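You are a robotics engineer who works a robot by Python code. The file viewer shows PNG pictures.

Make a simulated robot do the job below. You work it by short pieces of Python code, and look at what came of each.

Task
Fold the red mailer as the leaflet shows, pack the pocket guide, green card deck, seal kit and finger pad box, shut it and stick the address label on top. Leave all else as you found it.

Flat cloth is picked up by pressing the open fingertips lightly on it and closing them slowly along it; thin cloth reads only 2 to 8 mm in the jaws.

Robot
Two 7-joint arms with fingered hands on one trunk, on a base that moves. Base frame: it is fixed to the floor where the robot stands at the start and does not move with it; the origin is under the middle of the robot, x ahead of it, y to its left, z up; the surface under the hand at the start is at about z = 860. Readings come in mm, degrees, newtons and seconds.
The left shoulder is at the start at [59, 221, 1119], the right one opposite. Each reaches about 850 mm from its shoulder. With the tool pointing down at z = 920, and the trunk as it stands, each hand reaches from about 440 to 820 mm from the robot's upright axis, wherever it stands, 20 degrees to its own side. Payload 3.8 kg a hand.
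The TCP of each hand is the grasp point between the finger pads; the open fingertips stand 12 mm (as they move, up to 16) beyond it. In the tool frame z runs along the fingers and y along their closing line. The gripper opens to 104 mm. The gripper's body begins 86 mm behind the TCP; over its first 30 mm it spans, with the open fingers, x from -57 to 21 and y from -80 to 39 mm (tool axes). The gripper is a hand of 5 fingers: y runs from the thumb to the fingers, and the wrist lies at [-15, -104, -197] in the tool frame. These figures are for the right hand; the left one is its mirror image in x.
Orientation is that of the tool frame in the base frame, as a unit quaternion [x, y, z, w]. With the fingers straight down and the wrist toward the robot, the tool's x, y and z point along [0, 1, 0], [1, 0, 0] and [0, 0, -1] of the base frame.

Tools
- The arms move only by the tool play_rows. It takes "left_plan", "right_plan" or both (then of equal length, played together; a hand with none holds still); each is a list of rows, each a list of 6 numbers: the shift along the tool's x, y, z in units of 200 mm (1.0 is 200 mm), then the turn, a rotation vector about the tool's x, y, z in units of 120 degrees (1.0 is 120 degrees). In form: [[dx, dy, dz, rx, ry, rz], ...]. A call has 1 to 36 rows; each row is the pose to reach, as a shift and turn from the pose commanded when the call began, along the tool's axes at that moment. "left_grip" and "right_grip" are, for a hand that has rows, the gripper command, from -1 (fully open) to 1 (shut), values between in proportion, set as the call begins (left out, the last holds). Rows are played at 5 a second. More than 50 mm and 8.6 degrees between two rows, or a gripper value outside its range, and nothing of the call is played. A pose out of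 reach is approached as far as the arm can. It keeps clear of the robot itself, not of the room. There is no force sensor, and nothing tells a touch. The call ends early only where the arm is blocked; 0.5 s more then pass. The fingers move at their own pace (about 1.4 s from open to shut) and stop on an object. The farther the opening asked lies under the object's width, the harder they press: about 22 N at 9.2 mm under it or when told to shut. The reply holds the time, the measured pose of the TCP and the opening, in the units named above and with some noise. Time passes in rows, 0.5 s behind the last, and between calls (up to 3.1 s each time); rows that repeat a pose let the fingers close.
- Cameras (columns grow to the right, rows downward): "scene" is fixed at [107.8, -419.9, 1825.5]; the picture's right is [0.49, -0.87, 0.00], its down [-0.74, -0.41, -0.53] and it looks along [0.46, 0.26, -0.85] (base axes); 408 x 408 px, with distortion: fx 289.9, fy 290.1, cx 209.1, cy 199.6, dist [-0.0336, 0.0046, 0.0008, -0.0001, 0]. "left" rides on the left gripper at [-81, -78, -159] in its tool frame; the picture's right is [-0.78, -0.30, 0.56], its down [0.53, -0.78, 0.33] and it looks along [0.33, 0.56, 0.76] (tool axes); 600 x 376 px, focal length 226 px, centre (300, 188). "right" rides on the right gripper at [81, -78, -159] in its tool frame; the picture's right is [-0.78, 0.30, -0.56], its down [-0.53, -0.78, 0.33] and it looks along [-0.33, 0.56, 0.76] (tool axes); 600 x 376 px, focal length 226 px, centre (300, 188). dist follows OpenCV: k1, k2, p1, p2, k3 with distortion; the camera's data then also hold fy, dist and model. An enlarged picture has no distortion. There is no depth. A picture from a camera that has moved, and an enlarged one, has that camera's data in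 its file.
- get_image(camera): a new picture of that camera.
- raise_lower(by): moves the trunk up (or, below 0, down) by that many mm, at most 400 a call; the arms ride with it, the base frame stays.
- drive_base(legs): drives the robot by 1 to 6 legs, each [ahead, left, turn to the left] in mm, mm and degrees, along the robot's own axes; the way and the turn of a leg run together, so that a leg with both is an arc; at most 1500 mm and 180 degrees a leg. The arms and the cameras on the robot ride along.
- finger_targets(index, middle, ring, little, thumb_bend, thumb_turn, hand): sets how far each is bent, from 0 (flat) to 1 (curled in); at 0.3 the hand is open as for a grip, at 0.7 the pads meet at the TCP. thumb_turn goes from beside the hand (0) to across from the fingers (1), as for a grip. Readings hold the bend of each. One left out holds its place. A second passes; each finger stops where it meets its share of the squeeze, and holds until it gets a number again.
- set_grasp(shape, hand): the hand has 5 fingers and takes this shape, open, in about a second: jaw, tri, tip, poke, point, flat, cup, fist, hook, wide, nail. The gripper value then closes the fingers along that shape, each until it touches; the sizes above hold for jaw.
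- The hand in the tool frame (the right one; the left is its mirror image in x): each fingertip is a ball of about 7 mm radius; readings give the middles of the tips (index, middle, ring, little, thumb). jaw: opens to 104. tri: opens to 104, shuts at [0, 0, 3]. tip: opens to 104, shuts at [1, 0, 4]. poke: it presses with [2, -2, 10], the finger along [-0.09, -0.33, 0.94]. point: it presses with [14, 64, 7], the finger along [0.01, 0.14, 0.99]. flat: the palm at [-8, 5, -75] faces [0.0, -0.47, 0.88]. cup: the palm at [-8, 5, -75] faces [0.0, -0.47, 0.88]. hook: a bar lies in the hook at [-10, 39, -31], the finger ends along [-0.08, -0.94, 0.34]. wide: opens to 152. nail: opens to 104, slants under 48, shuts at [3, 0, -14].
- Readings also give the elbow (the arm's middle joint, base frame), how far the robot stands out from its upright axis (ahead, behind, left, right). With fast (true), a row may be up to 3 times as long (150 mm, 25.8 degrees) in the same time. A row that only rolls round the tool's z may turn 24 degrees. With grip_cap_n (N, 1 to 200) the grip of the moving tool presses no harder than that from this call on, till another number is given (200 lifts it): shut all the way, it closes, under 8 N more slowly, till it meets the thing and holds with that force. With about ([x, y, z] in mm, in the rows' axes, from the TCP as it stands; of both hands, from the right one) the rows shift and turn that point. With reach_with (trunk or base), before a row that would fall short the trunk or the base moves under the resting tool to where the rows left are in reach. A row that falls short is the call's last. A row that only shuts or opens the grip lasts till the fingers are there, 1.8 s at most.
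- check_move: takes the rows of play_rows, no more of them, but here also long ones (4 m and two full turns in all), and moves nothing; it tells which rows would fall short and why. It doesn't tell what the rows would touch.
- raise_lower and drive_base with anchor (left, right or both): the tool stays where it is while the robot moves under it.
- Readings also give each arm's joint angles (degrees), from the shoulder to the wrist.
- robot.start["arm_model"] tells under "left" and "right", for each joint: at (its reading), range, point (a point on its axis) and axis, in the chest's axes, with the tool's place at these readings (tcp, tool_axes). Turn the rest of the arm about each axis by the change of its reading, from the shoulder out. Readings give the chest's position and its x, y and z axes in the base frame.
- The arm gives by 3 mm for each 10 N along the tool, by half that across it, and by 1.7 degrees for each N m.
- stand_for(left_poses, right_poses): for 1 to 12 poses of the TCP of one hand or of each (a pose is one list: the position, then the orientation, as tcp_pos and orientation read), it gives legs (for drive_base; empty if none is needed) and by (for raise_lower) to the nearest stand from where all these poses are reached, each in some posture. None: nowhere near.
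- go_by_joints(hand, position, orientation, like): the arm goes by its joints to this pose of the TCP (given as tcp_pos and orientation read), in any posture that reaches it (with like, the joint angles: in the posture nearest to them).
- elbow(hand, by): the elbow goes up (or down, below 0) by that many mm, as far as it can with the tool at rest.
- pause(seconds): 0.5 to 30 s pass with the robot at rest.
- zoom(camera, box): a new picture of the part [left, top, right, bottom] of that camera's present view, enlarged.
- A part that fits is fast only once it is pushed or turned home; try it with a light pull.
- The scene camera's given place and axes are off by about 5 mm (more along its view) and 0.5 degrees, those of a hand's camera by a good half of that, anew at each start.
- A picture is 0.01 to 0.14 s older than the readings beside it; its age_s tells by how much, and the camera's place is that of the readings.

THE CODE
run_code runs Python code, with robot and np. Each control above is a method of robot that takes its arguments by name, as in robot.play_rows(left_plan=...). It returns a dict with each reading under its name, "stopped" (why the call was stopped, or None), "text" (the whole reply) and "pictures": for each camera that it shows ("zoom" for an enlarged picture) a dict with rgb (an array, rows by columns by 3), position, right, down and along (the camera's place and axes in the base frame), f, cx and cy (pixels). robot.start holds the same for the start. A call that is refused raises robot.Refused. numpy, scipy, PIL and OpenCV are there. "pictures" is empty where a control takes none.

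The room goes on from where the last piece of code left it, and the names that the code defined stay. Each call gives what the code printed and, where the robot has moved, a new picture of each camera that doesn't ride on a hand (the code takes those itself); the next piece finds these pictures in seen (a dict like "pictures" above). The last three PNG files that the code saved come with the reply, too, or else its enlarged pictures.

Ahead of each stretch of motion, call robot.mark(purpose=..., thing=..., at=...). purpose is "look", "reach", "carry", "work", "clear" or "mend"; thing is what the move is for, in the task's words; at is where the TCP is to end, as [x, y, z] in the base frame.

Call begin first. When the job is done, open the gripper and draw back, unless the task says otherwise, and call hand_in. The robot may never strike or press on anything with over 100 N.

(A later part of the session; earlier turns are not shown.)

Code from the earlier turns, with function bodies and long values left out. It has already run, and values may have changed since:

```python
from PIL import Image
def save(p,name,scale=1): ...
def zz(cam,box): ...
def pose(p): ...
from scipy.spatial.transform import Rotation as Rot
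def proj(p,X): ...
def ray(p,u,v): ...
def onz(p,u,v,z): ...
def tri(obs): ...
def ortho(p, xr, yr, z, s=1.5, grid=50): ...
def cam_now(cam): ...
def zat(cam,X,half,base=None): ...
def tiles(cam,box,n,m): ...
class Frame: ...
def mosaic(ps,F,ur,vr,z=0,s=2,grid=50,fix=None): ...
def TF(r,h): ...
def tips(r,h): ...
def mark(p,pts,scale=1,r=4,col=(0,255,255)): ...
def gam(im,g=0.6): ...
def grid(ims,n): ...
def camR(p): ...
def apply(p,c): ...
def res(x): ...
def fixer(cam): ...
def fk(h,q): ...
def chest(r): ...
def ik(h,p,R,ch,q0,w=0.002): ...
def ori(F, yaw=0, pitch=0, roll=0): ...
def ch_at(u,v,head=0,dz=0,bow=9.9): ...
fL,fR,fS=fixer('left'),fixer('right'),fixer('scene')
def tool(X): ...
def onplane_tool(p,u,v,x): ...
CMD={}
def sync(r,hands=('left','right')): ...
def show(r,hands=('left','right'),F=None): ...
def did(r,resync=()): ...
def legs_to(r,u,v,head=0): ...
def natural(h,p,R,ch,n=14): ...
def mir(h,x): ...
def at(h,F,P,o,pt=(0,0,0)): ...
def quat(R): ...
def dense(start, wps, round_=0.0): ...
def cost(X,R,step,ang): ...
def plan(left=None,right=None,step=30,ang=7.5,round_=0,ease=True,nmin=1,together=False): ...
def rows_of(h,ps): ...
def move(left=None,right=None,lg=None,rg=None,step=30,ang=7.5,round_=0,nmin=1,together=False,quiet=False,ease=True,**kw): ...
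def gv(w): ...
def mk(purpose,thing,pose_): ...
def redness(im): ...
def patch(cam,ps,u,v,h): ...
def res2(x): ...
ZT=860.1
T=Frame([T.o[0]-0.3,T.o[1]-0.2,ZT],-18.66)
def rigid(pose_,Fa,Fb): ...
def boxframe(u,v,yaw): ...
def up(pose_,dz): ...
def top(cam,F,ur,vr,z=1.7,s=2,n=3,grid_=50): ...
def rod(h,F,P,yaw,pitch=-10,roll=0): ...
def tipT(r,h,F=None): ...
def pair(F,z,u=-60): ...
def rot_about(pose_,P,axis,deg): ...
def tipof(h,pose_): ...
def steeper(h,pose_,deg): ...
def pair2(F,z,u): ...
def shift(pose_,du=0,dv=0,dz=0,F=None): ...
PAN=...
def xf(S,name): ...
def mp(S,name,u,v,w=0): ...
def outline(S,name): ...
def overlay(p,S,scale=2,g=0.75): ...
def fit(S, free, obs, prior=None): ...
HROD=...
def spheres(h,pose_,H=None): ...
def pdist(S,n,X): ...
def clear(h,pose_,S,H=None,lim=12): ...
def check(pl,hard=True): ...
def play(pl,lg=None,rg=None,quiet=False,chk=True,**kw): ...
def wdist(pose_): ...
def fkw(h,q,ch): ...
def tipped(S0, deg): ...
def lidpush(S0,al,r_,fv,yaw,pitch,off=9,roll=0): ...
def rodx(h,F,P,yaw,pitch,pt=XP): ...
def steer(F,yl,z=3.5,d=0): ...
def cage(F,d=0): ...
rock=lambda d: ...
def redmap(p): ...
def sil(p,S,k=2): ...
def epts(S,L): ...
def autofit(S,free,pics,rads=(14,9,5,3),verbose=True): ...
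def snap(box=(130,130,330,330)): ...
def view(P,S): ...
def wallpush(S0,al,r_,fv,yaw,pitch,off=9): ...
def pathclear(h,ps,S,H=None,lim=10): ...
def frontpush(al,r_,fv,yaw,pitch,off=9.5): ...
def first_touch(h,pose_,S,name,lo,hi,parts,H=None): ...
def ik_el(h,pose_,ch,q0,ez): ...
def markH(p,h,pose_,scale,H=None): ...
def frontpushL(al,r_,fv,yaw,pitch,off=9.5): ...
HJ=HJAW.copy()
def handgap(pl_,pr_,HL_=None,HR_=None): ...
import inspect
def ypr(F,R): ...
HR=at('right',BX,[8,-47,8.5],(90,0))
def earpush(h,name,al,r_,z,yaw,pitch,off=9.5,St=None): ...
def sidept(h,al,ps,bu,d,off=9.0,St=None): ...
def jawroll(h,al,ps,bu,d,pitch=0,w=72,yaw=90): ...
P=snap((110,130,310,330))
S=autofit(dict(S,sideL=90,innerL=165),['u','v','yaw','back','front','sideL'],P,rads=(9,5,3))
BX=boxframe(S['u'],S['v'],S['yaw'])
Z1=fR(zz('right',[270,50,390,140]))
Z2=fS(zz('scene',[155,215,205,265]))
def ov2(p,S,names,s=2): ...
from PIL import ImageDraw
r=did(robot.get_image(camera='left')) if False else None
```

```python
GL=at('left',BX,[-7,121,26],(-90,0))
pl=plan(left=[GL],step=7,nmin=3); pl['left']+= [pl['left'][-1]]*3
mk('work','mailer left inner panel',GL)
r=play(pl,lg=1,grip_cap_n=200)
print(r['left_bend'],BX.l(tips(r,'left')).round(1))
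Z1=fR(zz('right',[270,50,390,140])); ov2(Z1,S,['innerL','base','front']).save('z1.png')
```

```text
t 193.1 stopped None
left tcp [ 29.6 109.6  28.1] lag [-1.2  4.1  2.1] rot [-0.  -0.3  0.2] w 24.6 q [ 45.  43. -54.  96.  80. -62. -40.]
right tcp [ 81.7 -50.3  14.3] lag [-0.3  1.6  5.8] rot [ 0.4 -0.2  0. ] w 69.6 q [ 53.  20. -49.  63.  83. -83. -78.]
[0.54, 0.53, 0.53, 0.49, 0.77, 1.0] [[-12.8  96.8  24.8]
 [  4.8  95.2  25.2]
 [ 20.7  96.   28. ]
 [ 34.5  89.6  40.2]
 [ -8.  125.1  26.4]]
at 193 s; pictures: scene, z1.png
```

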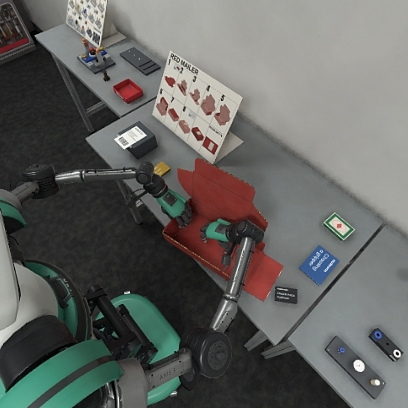

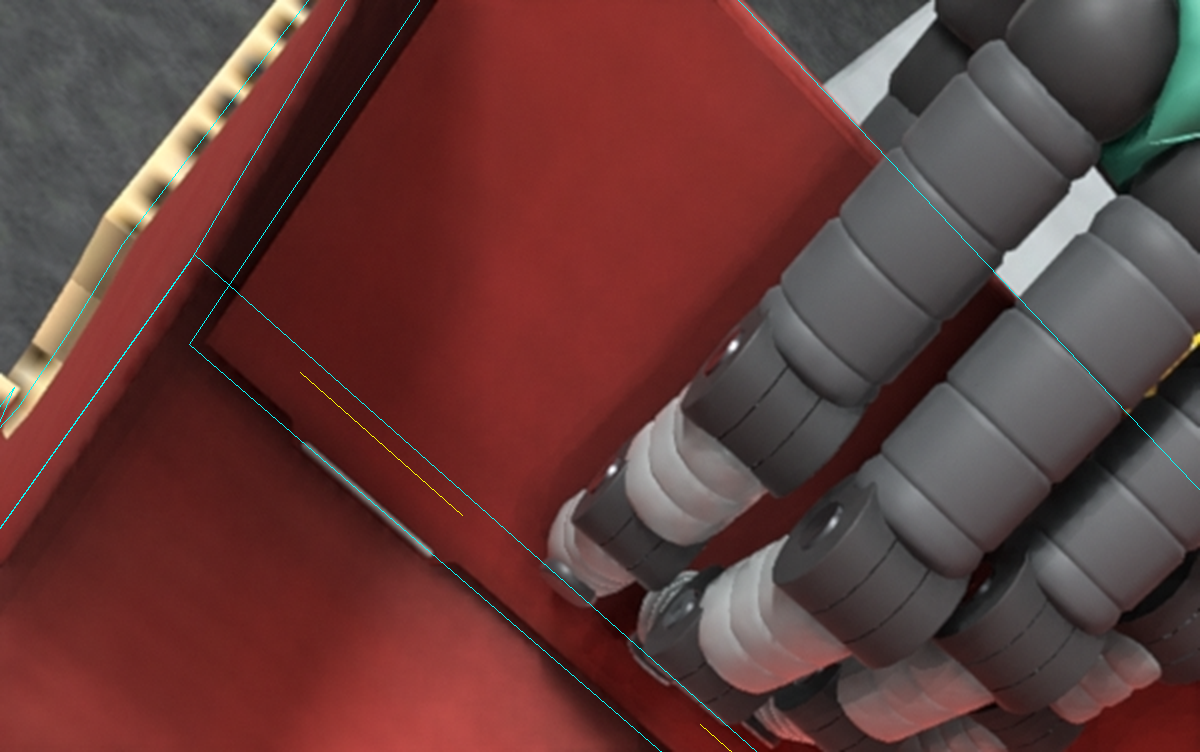

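```python
r=did(robot.finger_targets(index=0.85,middle=0.85,ring=0.85,little=0.8,hand='left')); show(r)
print(r['text'][:300])
print(r['left_bend'],BX.l(tips(r,'left')).round(1))
Z1=fR(zz('right',[270,50,390,140])); ov2(Z1,S,['innerL','base','front']).save('z1.png')
```

```text
t 194.4 stopped None
left tcp [ 30.3 108.5  30.3] lag [-0.5  2.9  4.3] rot [ 0.2 -0.3 -0.6] w 10.4 q [ 46.  43. -54.  96.  80. -63. -41.]
right tcp [ 80.6 -50.7  14.7] lag [-1.3  1.3  6.2] rot [ 0.4 -0.2  0. ] w 69.7 q [ 53.  20. -49.  63.  83. -83. -78.]
t: 194.4
left_tcp_pos: [467.9, -72.0, 890.4]
left_orientation: [0.999, -0.048, 0.003, -0.001]
left_grip_width: 10.4
left_shape: fingers
left_bend: [0.56, 0.56, 0.56, 0.61, 0.76, 1.0]
left_fingertips: [[-7.0, 22.4, 6.0], [11.0, 24.7, 5.2], [27.6, 23.8, 0.7], [47.6, 17.4, -10.3], [1.2, -0.6, 0.1]]
lef
[0.56, 0.56, 0.56, 0.61, 0.76, 1.0] [[-14.  101.7  24.2]
 [  4.   99.2  25.1]
 [ 20.6  99.9  29.7]
 [ 40.6 106.   40.8]
 [ -5.6 124.6  30.2]]
at 195 s; pictures: scene, z1.png
```

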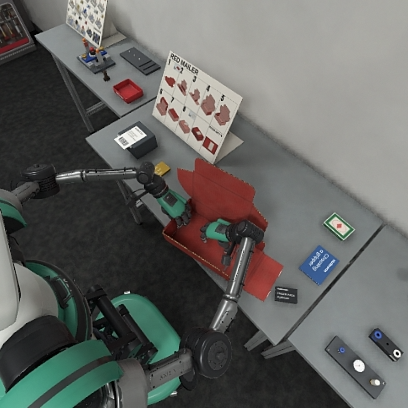

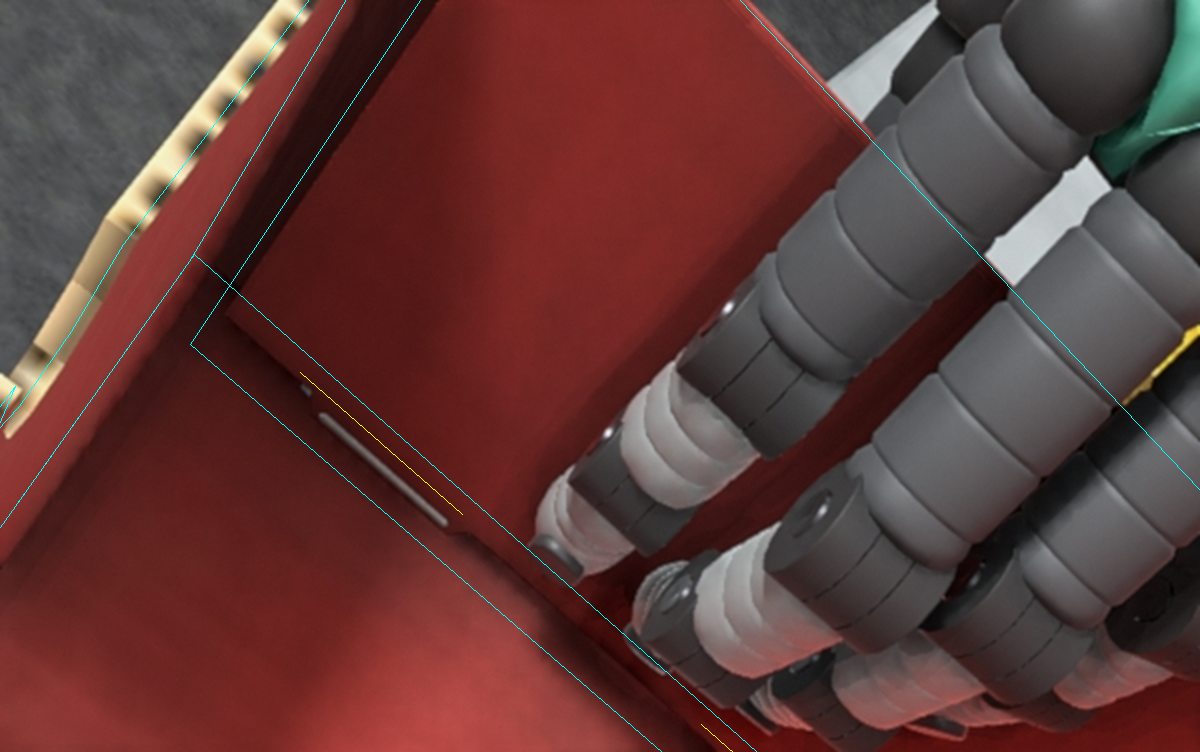

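```python
Z1=fR(zz('right',[280,65,350,125])); Image.fromarray(gam(Z1['rgb'],0.6) if False else (255*(Z1['rgb']/255.)**0.6).astype(np.uint8)).resize((1200,752)).save('z1.png')
r=did(robot.finger_targets(index=0.9,middle=0.9,ring=0.9,little=0.85,hand='left')); show(r)
print(r['left_bend'],BX.l(tips(r,'left')).round(1))
Z1=fR(zz('right',[280,65,350,125])); Image.fromarray((255*(Z1['rgb']/255.)**0.6).astype(np.uint8)).resize((1200,752)).save('z2.png')
```

```text
t 195.8 stopped None
left tcp [ 30.6 104.5  28.5] lag [-0.2 -1.1  2.5] rot [ 0.3 -0.  -0.8] w 5.9 q [ 46.  42. -55.  96.  80. -63. -41.]
right tcp [ 80.8 -51.   14.7] lag [-1.1  0.9  6.2] rot [ 0.3 -0.3 -0.2] w 69.1 q [ 53.  20. -49.  63.  83. -83. -78.]
[0.6, 0.65, 0.65, 0.66, 0.72, 1.0] [[-14.6 103.5  22.2]
 [  2.7 105.2  25.2]
 [ 21.5 104.3  29.3]
 [ 36.9 105.6  41.1]
 [ -7.5 123.6  26.8]]
at 196 s; pictures: scene, z1.png, z2.png
```

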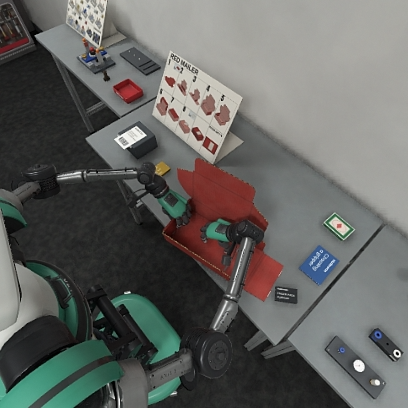

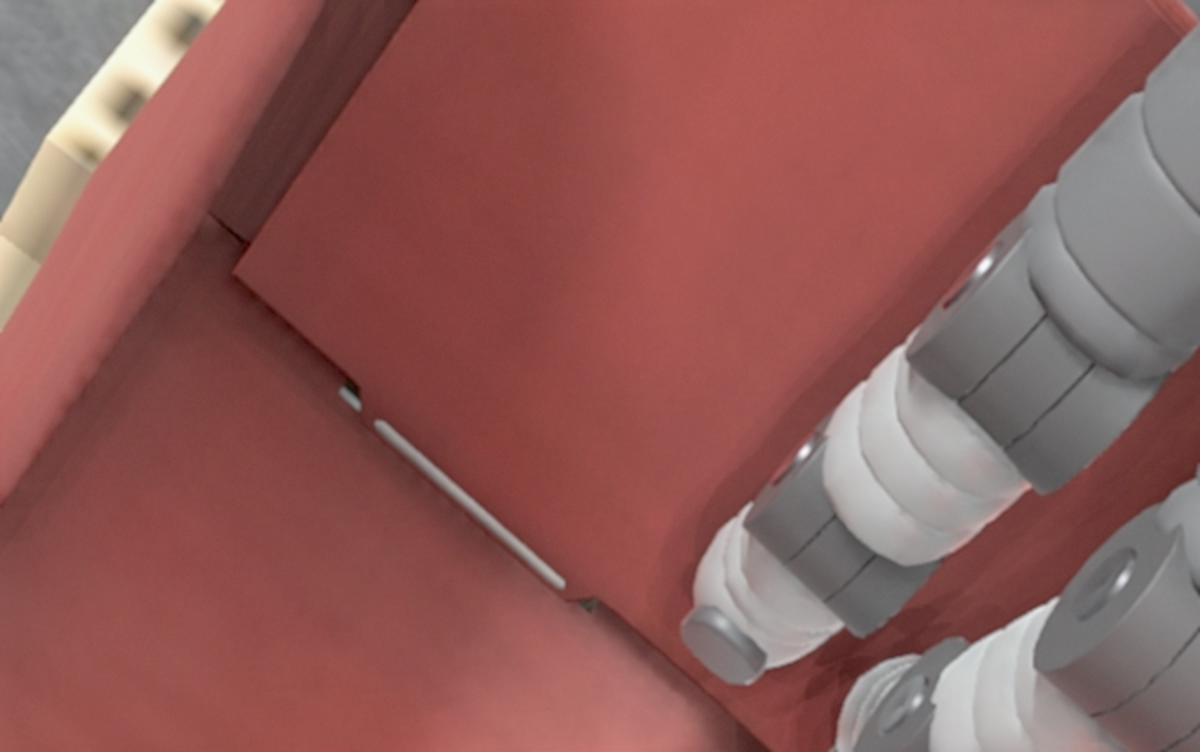

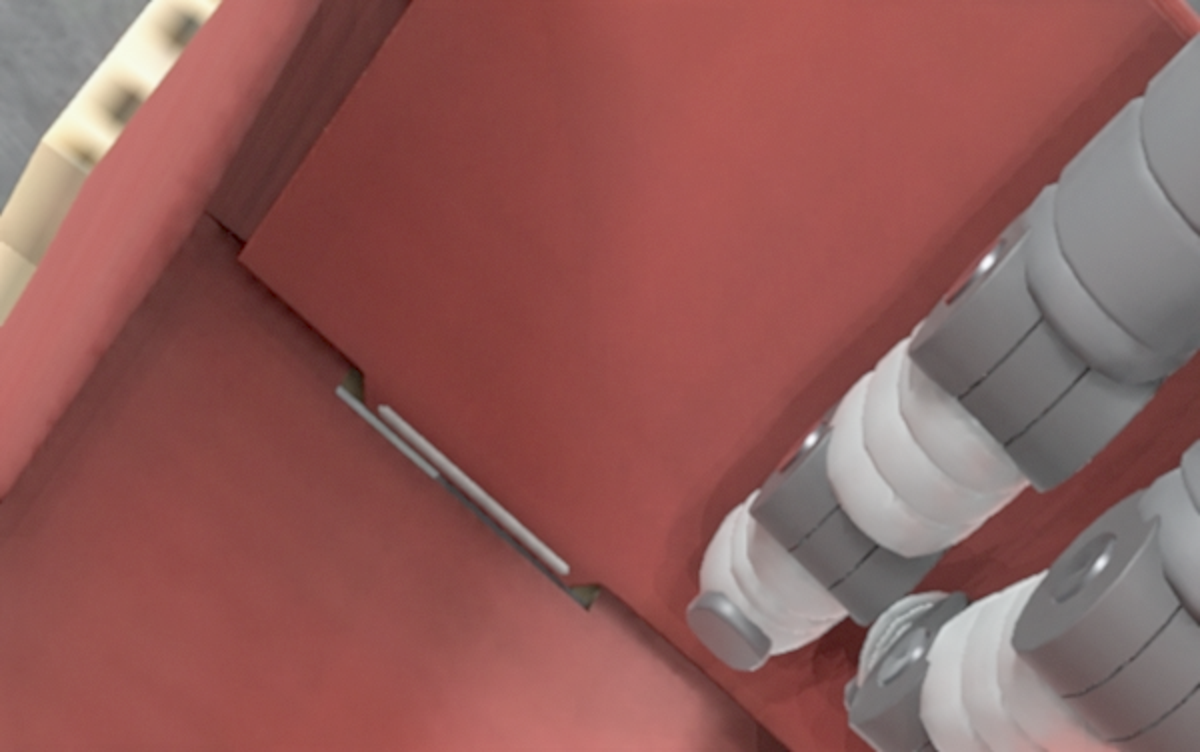

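```python
P=snap((110,130,310,330)); S=autofit(dict(S,sideL=90,innerL=180),['u','v','yaw','back','front'],P,rads=(5,3)); view(P,S)
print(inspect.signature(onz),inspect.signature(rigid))
pad=np.array([T.l(onz(P[0],np.array(q)/2.4,ZT+15)) for q in [(808,761),(913,770),(913,842),(806,828)]]); print(pad.round())
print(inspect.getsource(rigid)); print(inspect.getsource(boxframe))
```

```text
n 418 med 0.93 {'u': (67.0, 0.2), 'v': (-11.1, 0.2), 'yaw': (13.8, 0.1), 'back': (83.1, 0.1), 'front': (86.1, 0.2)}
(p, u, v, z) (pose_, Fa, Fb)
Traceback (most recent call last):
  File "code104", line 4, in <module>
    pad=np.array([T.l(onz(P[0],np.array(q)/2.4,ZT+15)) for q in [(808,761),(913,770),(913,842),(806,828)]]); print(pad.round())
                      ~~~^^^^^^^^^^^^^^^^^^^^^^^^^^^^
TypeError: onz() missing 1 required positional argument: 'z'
at 196 s; pictures: z1.png, z2.png, z3.png
```

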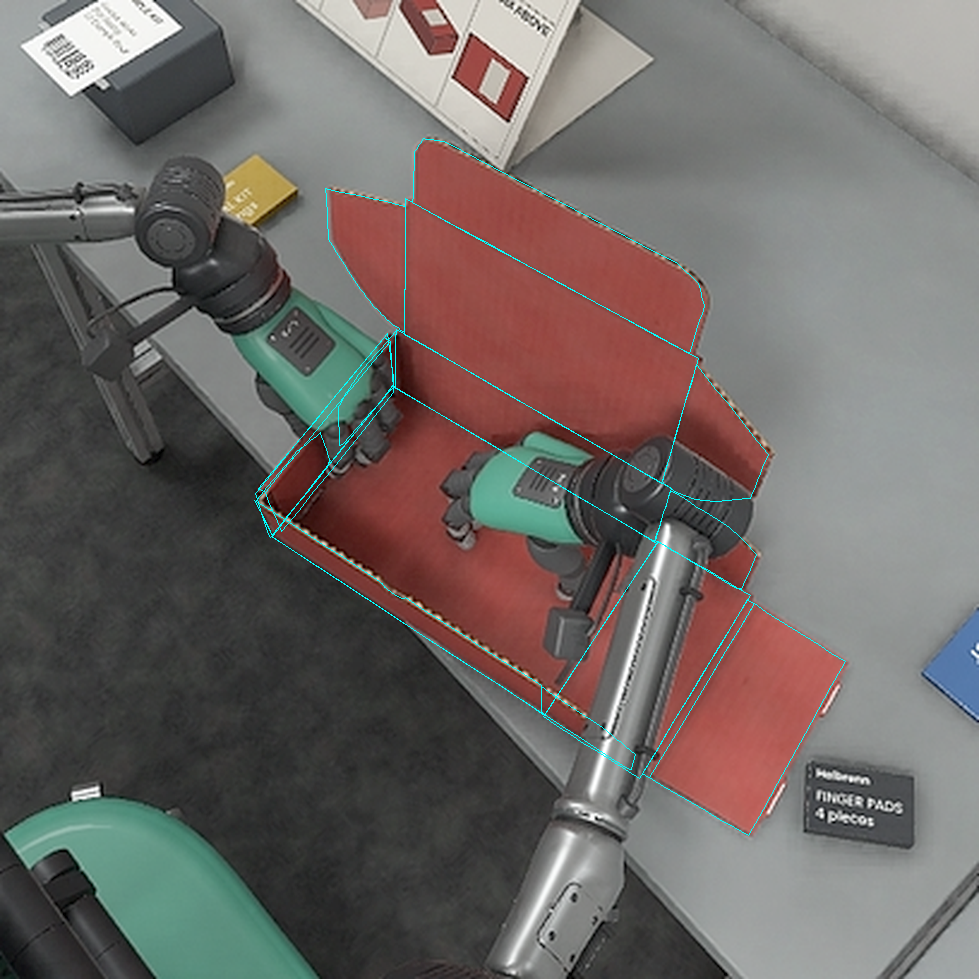

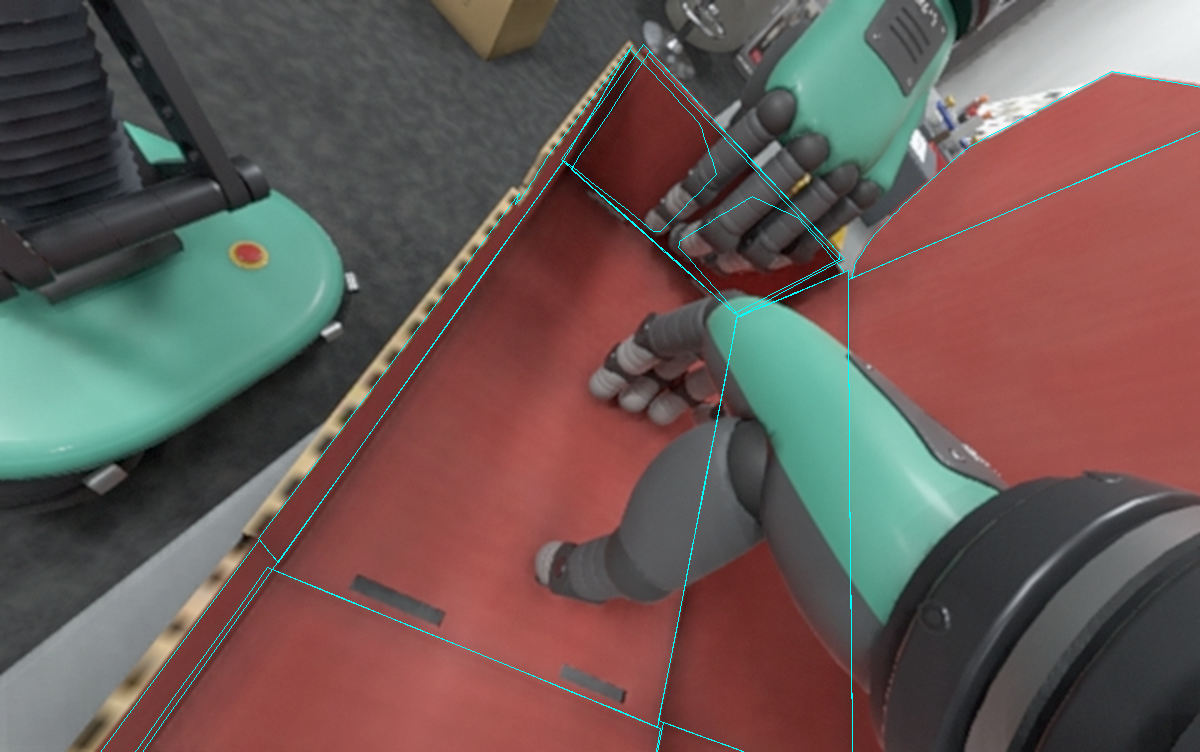

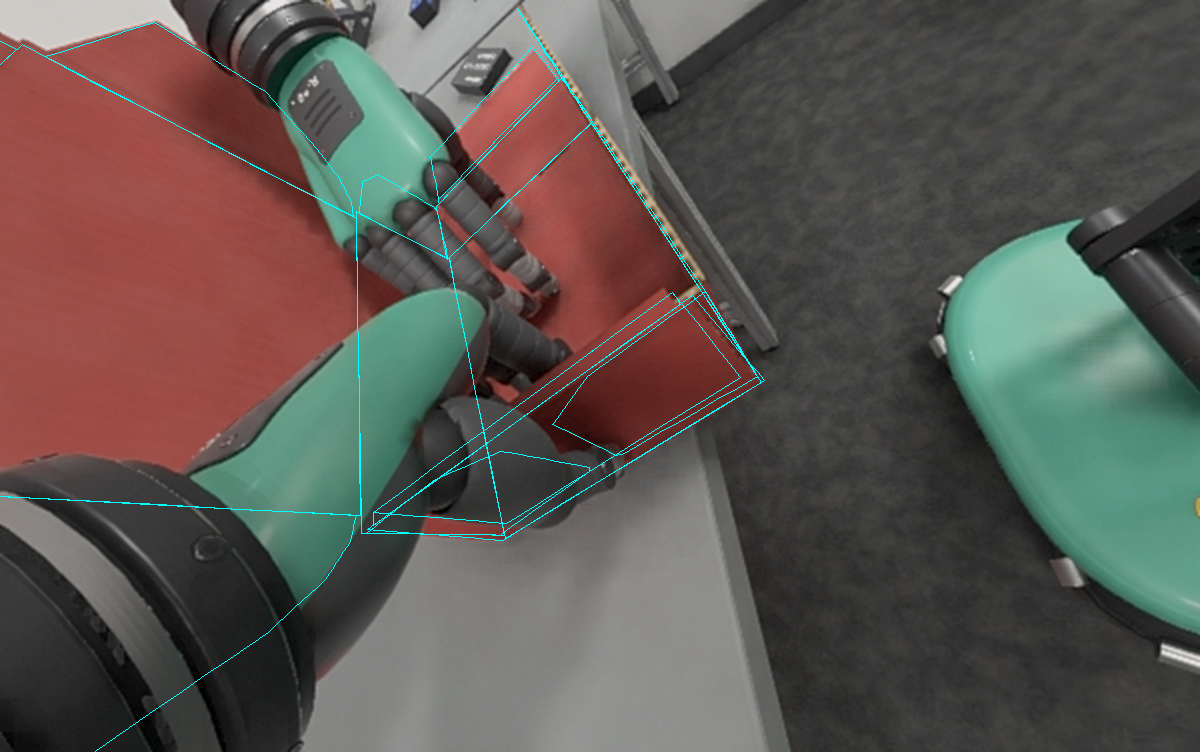

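```python
pad=np.array([T.l(onz(P[0],q[0]/2.4,q[1]/2.4,ZT+15)) for q in [(808,761),(913,770),(913,842),(806,828)]]); print(pad.round())
BX=boxframe(S['u'],S['v'],S['yaw'])
S2=dict(S,u=64,v=14,yaw=-13); B2=boxframe(64,14,-13)
def lerpS(Sa,Sb,f,fv=None):
    return dict(Sa,u=Sa['u']+f*(Sb['u']-Sa['u']),v=Sa['v']+(f if fv is None else fv)*(Sb['v']-Sa['v']),yaw=Sa['yaw']+f*(Sb['yaw']-Sa['yaw']))
from matplotlib.path import Path as MPath
def segd(p,a,b): t=np.clip((p-a)@(b-a)/((b-a)@(b-a)),0,1); return np.linalg.norm(p-a-t*(b-a))
def polyd(A,Bq): return min([segd(p,Bq[i],Bq[(i+1)%len(Bq)]) for p in A for i in range(len(Bq))]+[segd(p,A[i],A[(i+1)%len(A)]) for p in Bq for i in range(len(A))])
for f in np.linspace(0,1,6):
    Sx=lerpS(S,S2,f); A=np.array([T.l(mp(Sx,'innerR',u,v))[:2] for u,v in [(-74,-200),(-71,-279),(71,-279),(74,-200)]]); print(round(f,1),A.round().tolist(),round(polyd(A,pad[:,:2])))
```

```text
[[ 127. -290.   15.]
 [ 174. -341.   15.]
 [ 137. -371.   15.]
 [  93. -318.   15.]]
Traceback (most recent call last):
  File "code105", line 7, in <module>
    from matplotlib.path import Path as MPath
ModuleNotFoundError: No module named 'matplotlib'
at 196 s; pictures: none, as the robot has not moved
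```

```python
def segd(p,a,b): t=np.clip((p-a)@(b-a)/((b-a)@(b-a)),0,1); return np.linalg.norm(p-a-t*(b-a))
def polyd(A,Bq): return min([segd(p,Bq[i],Bq[(i+1)%len(Bq)]) for p in A for i in range(len(Bq))]+[segd(p,A[i],A[(i+1)%len(A)]) for p in Bq for i in range(len(A))])
S2=dict(S,u=64,v=18,yaw=-13); B2=boxframe(64,18,-13)
for f in np.linspace(0,1,6):
    Sx=lerpS(S,S2,f,min(1,1.8*f)); A=np.array([T.l(mp(Sx,'innerR',u,v))[:2] for u,v in [(-74,-200),(-71,-279),(71,-279),(74,-200)]]); print(round(f,1),A.round().tolist(),round(polyd(A,pad[:,:2])))
fs=np.linspace(0,1,6)[1:]
Ss=[lerpS(S,S2,f,min(1,1.8*f)) for f in fs]
L0=(CMD['left'][0]+[0,0,1.5],CMD['left'][1])
LW=[rigid(L0,BX,boxframe(s['u'],s['v'],s['yaw'])) for s in Ss]
rh=rod('right',B2,[70,-235,95],98,-22)
RW=[up(HR,60),at('right',BX,[-15,-110,125],(88,-6)),at('right',T,[-10,-225,135],(88,-15)),rh]
pr=plan(right=RW,step=38,round_=25)['right']; plL=plan(left=LW,step=12,ang=3.2,round_=0)['left']
print(len(pr),len(plL))
n0=4; N=max(len(pr),n0+len(plL))
pl={'left':[CMD['left']]*n0+plL+[plL[-1]]*(N-n0-len(plL)),'right':pr+[pr[-1]]*(N-len(pr))}
for i in range(N):
    a=np.degrees(Rot.from_matrix(pl['left'][i][1]@CMD['left'][1].T).as_rotvec())[2]; f=a/(S2['yaw']-S['yaw']); Sx=lerpS(S,S2,f,min(1,1.8*f))
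    print(i,round(f,2),clear('right',pl['right'][i],Sx,HJ,lim=25))
print(check(pl,False))
```

```text
0.0 [[43.0, -223.0], [65.0, -299.0], [202.0, -265.0], [187.0, -188.0]] 6
0.2 [[23.0, -209.0], [37.0, -287.0], [178.0, -266.0], [169.0, -188.0]] 16
0.4 [[3.0, -194.0], [10.0, -273.0], [152.0, -265.0], [150.0, -186.0]] 24
0.6 [[-17.0, -179.0], [-17.0, -258.0], [125.0, -264.0], [131.0, -185.0]] 27
0.8 [[-35.0, -170.0], [-43.0, -249.0], [98.0, -268.0], [111.0, -190.0]] 35
1.0 [[-53.0, -160.0], [-68.0, -238.0], [70.0, -270.0], [91.0, -193.0]] 51
12 10
0 -0.0 {'base': (17.3, 17), 'flapR': (23.8, 38), 'table': (19.4, 17)}
1 -0.0 {}
2 -0.0 {}
3 -0.0 {}
4 0.07 {}
5 0.18 {}
6 0.29 {}
7 0.4 {}
8 0.51 {}
9 0.62 {}
10 0.73 {}
11 0.84 {}
12 0.96 {}
13 1.0 {}
True
at 196 s; pictures: scene
```

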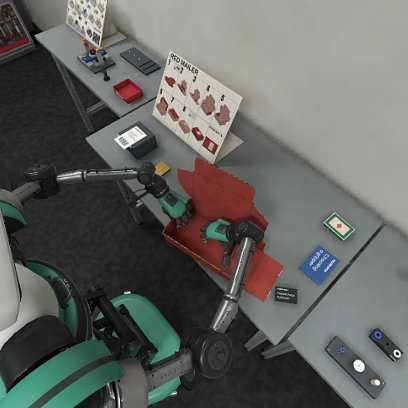

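```python
mk('carry','mailer',LW[-1])
r=play(pl,lg=1)
print(r['left_bend'])
r=did(robot.finger_targets(index=0.05,middle=1,ring=1,little=1,thumb_bend=1,thumb_turn=0.75,hand='right'))
P=snap((110,130,310,330)); S=autofit(S2,['u','v','yaw','back','front','flapR','earBR','earFR'],P,rads=(20,14,9,5,3)); view(P,S)
```

```text
t 199.1 stopped None
left tcp [ 83.6 138.1  28.2] lag [-0.7 -0.3  0.7] rot [ 0.1 -0.2  0.4] w 3.0 q [ 57.  30. -54.  66.  92. -82. -80.]
right tcp [  81.5 -315.1  110.8] lag [ 0.8 -0.2 -1.9] rot [0.1 0.  0. ] w 71.9 q [ 56.  48. -43.  79.  77. -96. -65.]
[0.62, 0.65, 0.66, 0.69, 0.7, 1.0]
n 417 med 0.92 {'u': (73.3, 0.2), 'v': (14.7, 0.2), 'yaw': (-8.7, 0.1), 'back': (83.0, 0.1), 'front': (85.0, 0.2), 'flapR': (13.7, 0.4), 'earBR': (0.7, 0.6), 'earFR': (-0.2, 0.4)}
at 200 s; pictures: scene, z1.png, z2.png, z3.png
```

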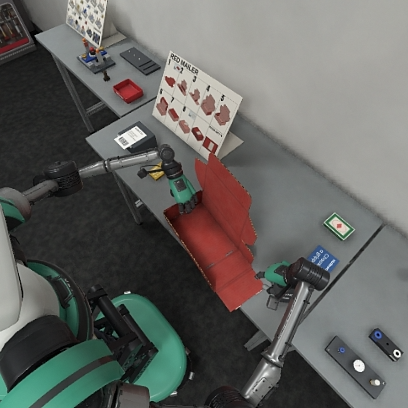

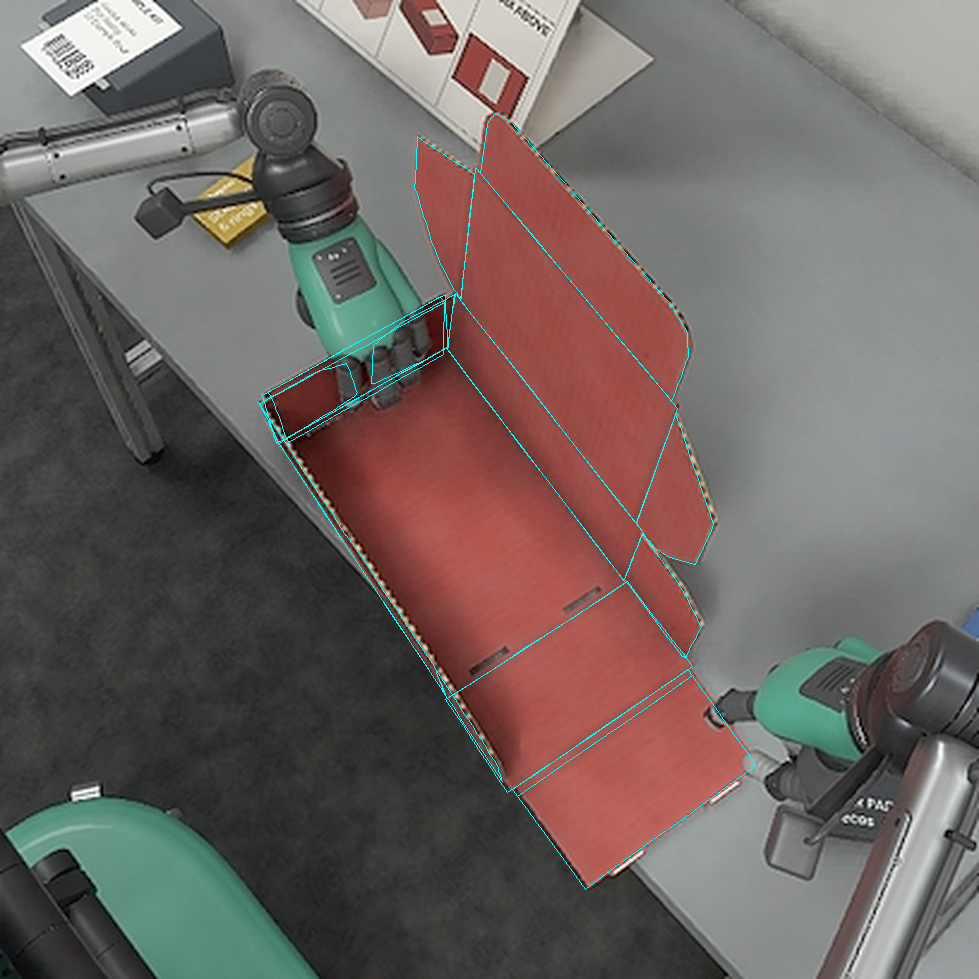

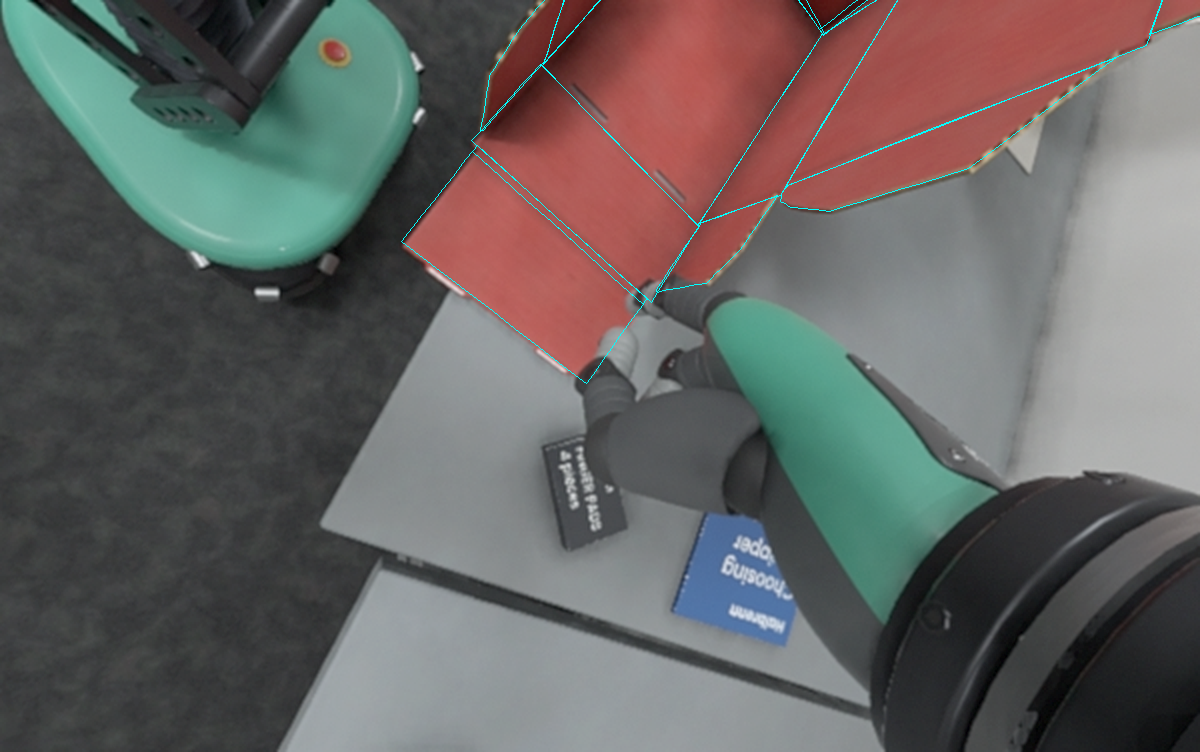

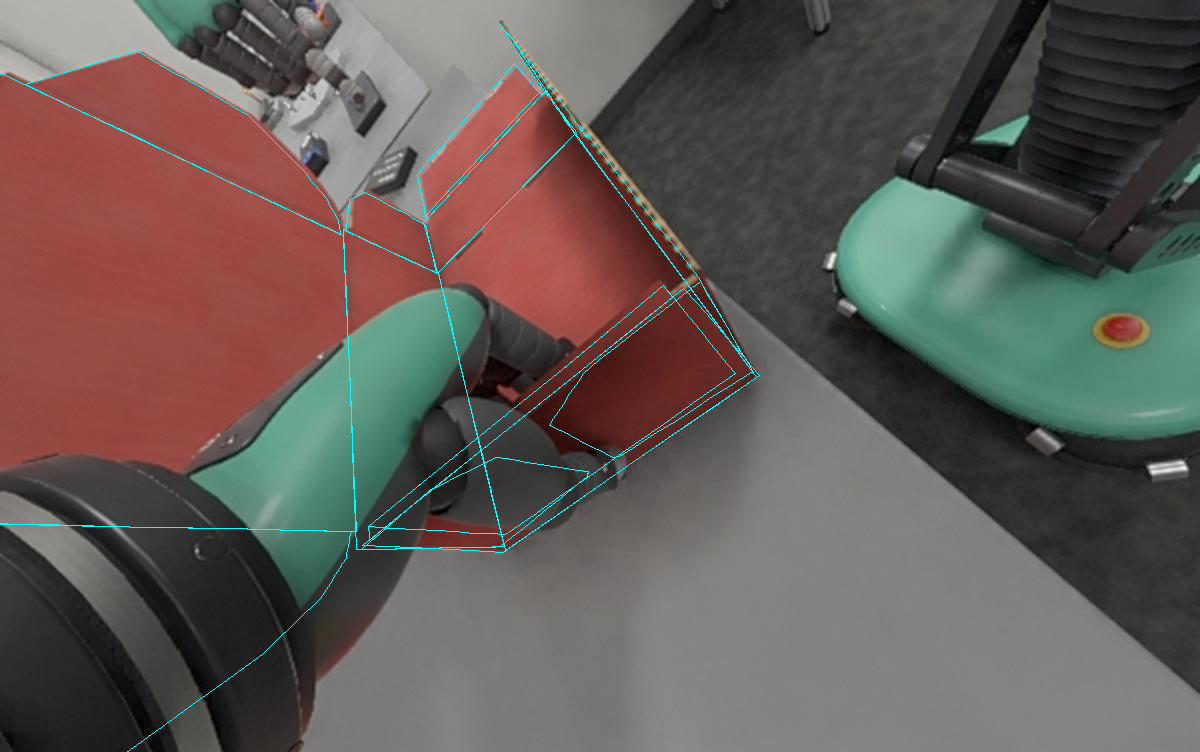

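```python
g1=shift(CMD['left'],du=-22)
mk('carry','mailer',g1)
r=move(left=[g1],step=9,quiet=True)
S['u']-=22; BX=boxframe(S['u'],S['v'],S['yaw'])
HL=at('left',BX,[8,42,8.5],(-90,0))
print(clear('left',HL,S,HJ,lim=20))
o1=at('left',BX,[-7,116,100],(-90,0)); o2=up(HL,88); o3=up(HL,35)
pL=plan(left=[o1,o2,o3],step=30,round_=18)['left']; pL=[CMD['left']]*2+pL
print(pathclear('left',pL[2:],S,HJ))
ER=[earpush('right','earBR',al,r_,34,yw,pt) for al,r_,yw,pt in [(-14,56,105,-22)]]
e1=rod('right',BX,[104,-205,55],104,-22)
pR=plan(right=[e1,ER[0]],step=30,round_=15,nmin=len(pL))['right']
print(len(pL),len(pR),pathclear('right',pR,S), [T.l(tipof('right',p_)).round() for p_ in (e1,ER[0])])
pl={'left':pL,'right':pR}; print(check(pl,False))
mk('reach','mailer base (hold down)',o3)
r=play(pl,lg=gv(70))
print(r['right_bend'],r['right_fingertips'][0])
P=snap((110,130,310,330)); S=autofit(S,['u','v','yaw','back','front'],P,rads=(9,5,3)); view(P,S)
```

```text
{'base': (-4.6, 17), 'lid': (19.9, 33), 'earBL': (18.3, 18), 'innerL': (15.0, 18), 'table': (-2.5, 17)}
{}
10 10 {} [array([ 123., -204.,   55.]), array([ 128., -169.,   32.])]
True
t 204.9 stopped None
left tcp [64.6 54.5 44. ] lag [-0.9 -0.5  0.5] rot [ 0.  -0.1  0.3] w 70.8 q [ 56.  26. -57.  75.  87. -76. -64.]
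right tcp [ 147.6 -253.1   49.9] lag [0.9 2.4 0.1] rot [-0.  0. -0.] w 43.3 q [ 64.  28. -50.  51.  70. -90. -82.]
[0.05, 1.0, 1.0, 0.89, 1.0, 0.84] [10.5, 90.6, -17.8]
n 452 med 0.89 {'u': (51.5, 0.3), 'v': (17.0, 0.2), 'yaw': (-9.8, 0.1), 'back': (83.2, 0.1), 'front': (85.3, 0.2)}
at 205 s; pictures: scene, z1.png, z2.png, z3.png
```

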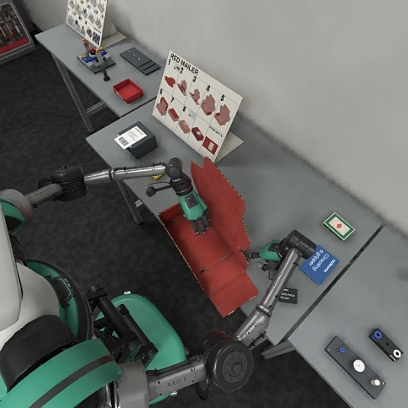

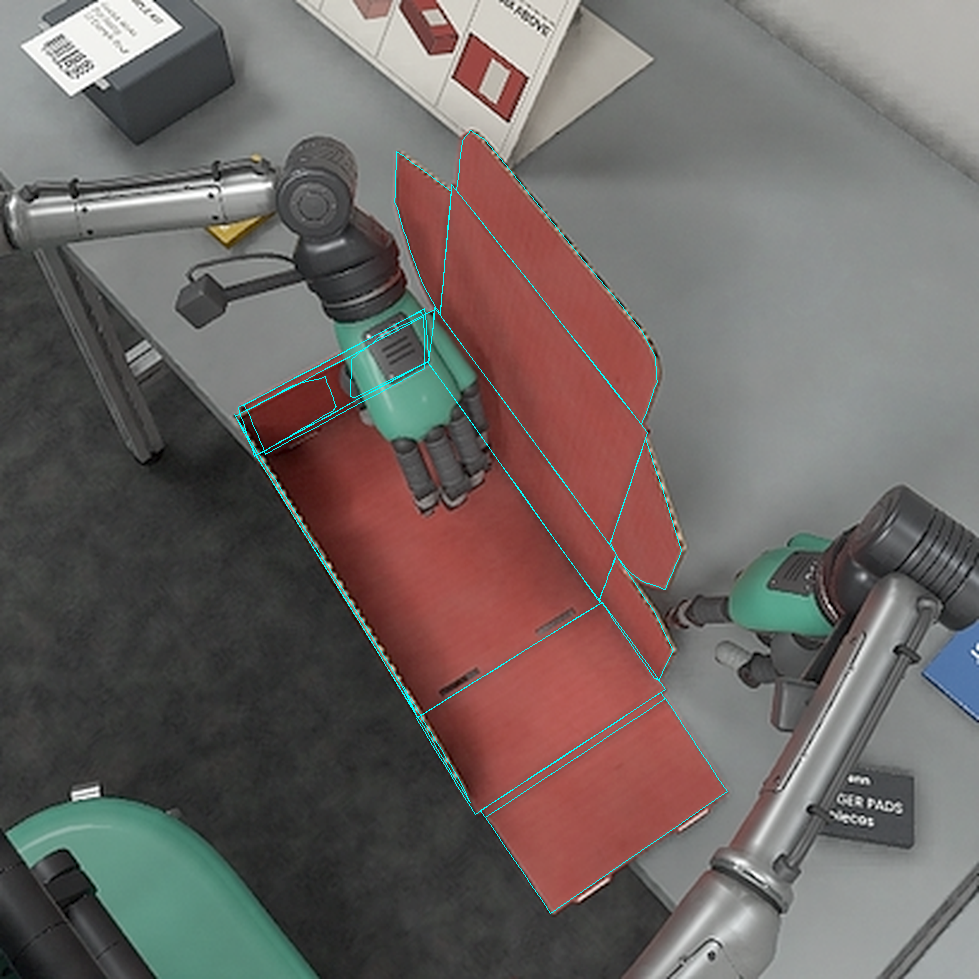

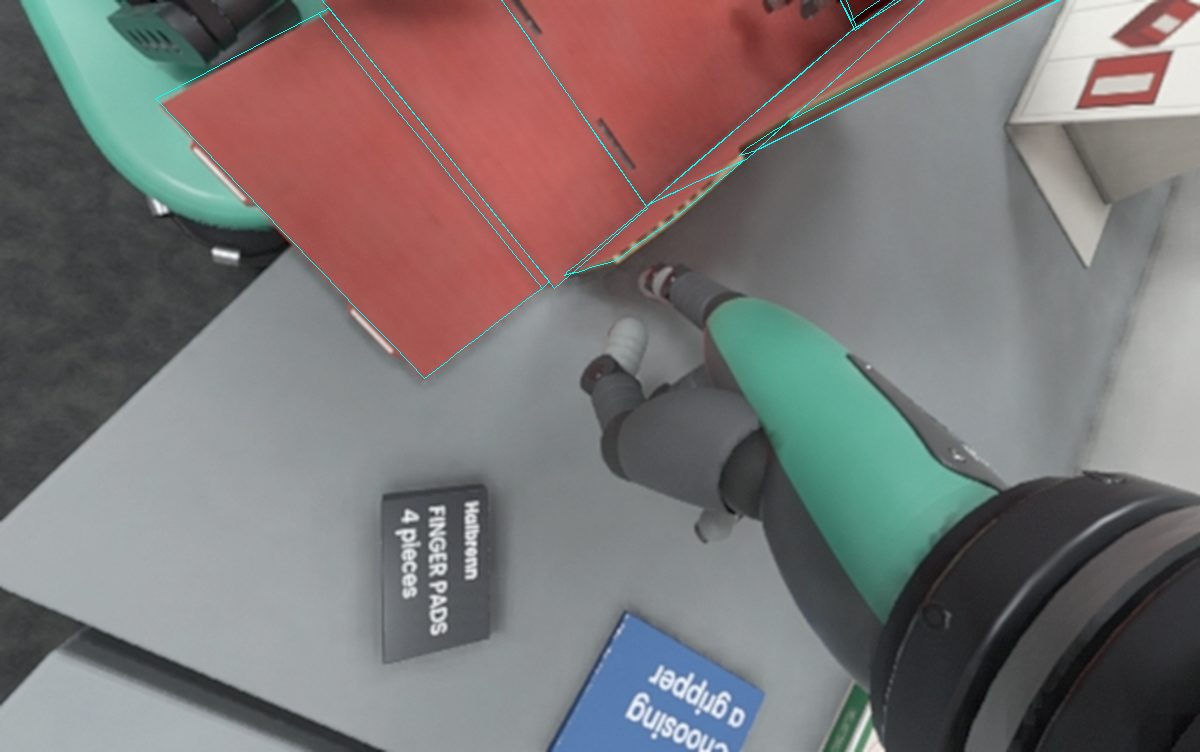

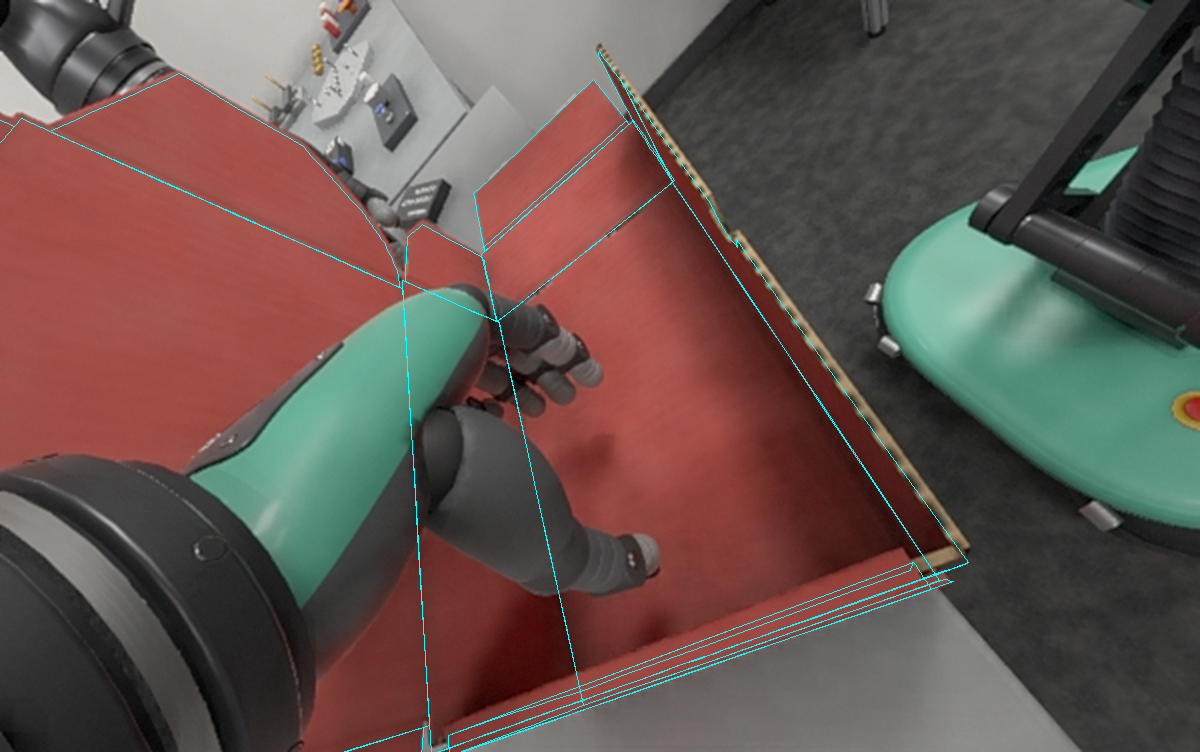

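```python
PAD0=P[1]
def zp(cam,Pw,half,fn,g=0.6,size=1000):
    p=fixer(cam)(cam_now(cam)); q=proj(p,np.array([Pw]))[0]; H,W=p['rgb'].shape[:2]; hy=half*H/W
    x0=np.clip(q[0]-half,0,W-2*half); y0=np.clip(q[1]-hy,0,H-2*hy)
    Z=fixer(cam)(zz(cam,[float(x0),float(y0),float(x0+2*half),float(y0+2*hy)]))
    h_,w_=Z['rgb'].shape[:2]
    Image.fromarray((255*(Z['rgb']/255.)**g).astype(np.uint8)).resize((size,int(size*h_/w_)),Image.LANCZOS).save(fn); return Z
Z=zp('scene',mp(S,'base',-30,114,15),22,'z1.png')
```

```text
at 205 s; pictures: z1.png
```

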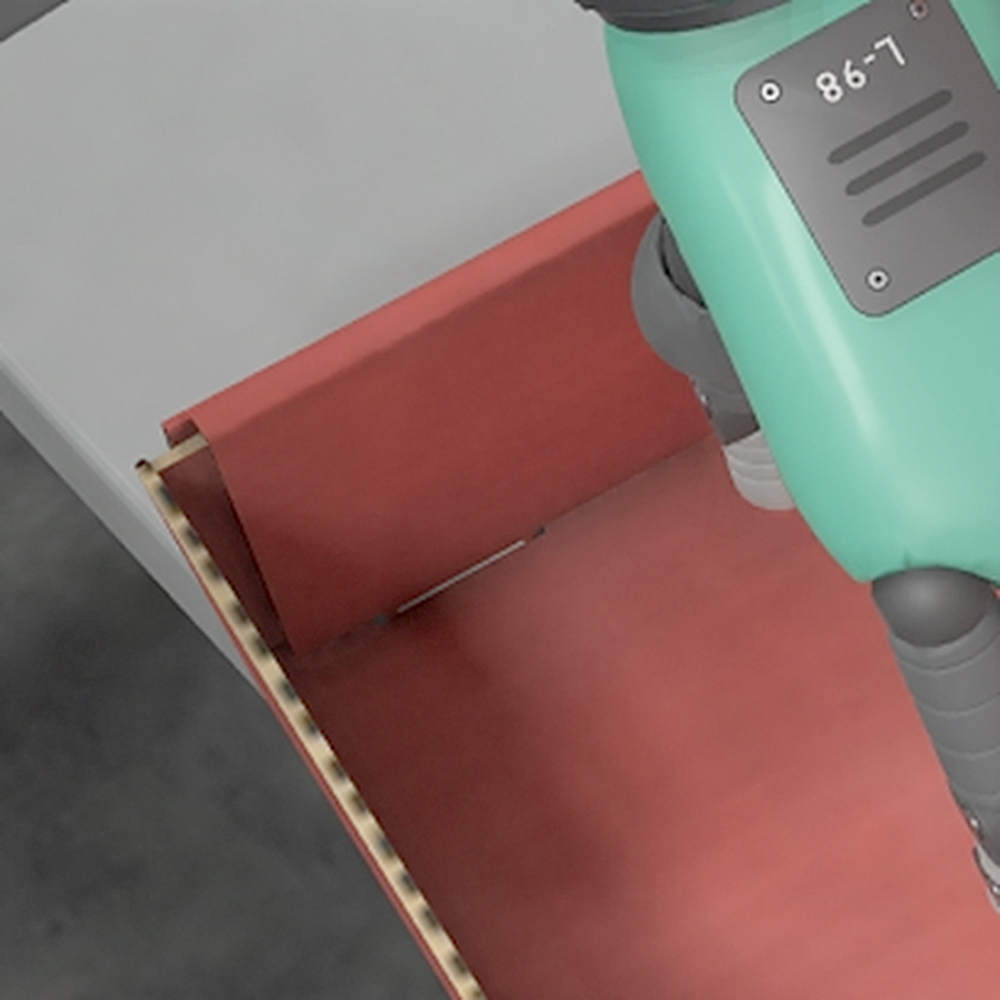

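```python
ROD=np.array([10,90,-17.5]); HROD[0,:3]=ROD; HROD[1,:3]=[10,81,-26]; HROD[2,:3]=[9.7,71,-34.5]
BX=boxframe(S['u'],S['v'],S['yaw']); HL=at('left',BX,[8,42,8.5],(-90,0))
EB=[earpush('right','earBR',al,r_,34,yw,pt) for al,r_,yw,pt in [(20,55,100,-22),(45,54,88,-22),(70,53,72,-22),(95,53,58,-22),(118,53,50,-22),(142,53,45,-24)]]
for p_,al in zip(EB,(20,45,70,95,118,142)): print(al,BX.l(tipof('right',p_)).round(),clear('right',p_,dict(S,earBR=max(al,3))),handgap(HL,p_,HJ,HROD))
S1=dict(S,earBR=90)
EF=[earpush('right','earFR',al,r_,30,yw,pt,St=S1) for al,r_,yw,pt in [(-10,56,66,-20),(20,55,68,-22),(45,54,72,-24),(70,53,78,-24),(95,53,85,-26),(118,53,90,-28),(140,53,93,-30)]]
c1=rod('right',BX,[8,-135,62],52,-22); c2=rod('right',BX,[-55,-190,96],60,-20); c3=rod('right',BX,[-104,-190,66],65,-20)
print(clear('right',EF[-1],dict(S1,earFR=140)))
print(check(plan(right=EB+[c1,c2,c3]+EF,step=38,round_=10),False))
mk('work','mailer base (hold down)',HL)
r=move(left=[HL],step=20,quiet=True); show(r,('left',))
mk('work','mailer back right ear',EB[-1])
r=move(right=EB,step=22,round_=8)
print(r['right_bend'],BX.l(tips(r,'right'))[0].round(1),BX.l(tipof('right',EB[-1])).round(1))
P=snap((130,150,330,350)); S=autofit(dict(S,earBR=136),['u','v','yaw','back'],P,rads=(9,5,3)); view(P,S)
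```

```text
20 [  71. -173.   36.] {'earBR': (1.5, 1)} 153.0
45 [  50. -163.   39.] {'earBR': (1.6, 0)} 139.0
70 [  35. -145.   40.] {'earBR': (1.6, 0)} 121.0
95 [  28. -123.   41.] {'earBR': (1.7, 0)} 99.0
118 [  30. -102.   41.] {'earBR': (1.6, 0)} 77.0
142 [ 41. -82.  40.] {'earBR': (1.6, 0), 'flapR': (11.4, 31)} 58.0
{'earFR': (1.6, 0)}
True
t 206.0 stopped None
left tcp [66.  55.9 14.5] lag [-0.5 -1.1  6. ] rot [-0.3 -0.1  0.3] w 70.3 q [ 54.  24. -57.  70.  87. -75. -69.]
t 208.9 stopped None
left tcp [67.3 56.7 15. ] lag [ 0.7 -0.4  6.5] rot [-0.5 -0.5  0.4] w 70.4 q [ 54.  24. -57.  70.  87. -75. -69.]
right tcp [   9.2 -129.4   59.9] lag [-1.6  1.4 -0.4] rot [-0.2 -0.1  0.2] w 44.1 q [ 44.  38. -48. 104.  53. -92.  12.]
[0.02, 1.0, 1.0, 1.0, 1.0, 0.84] [ 40.1 -78.5  41.3] [ 41.2 -82.3  39.7]
n 435 med 0.97 {'u': (53.7, 0.1), 'v': (18.0, 0.1), 'yaw': (-8.7, 0.1), 'back': (82.9, 0.1)}
at 209 s; pictures: scene, z1.png, z2.png, z3.png
```

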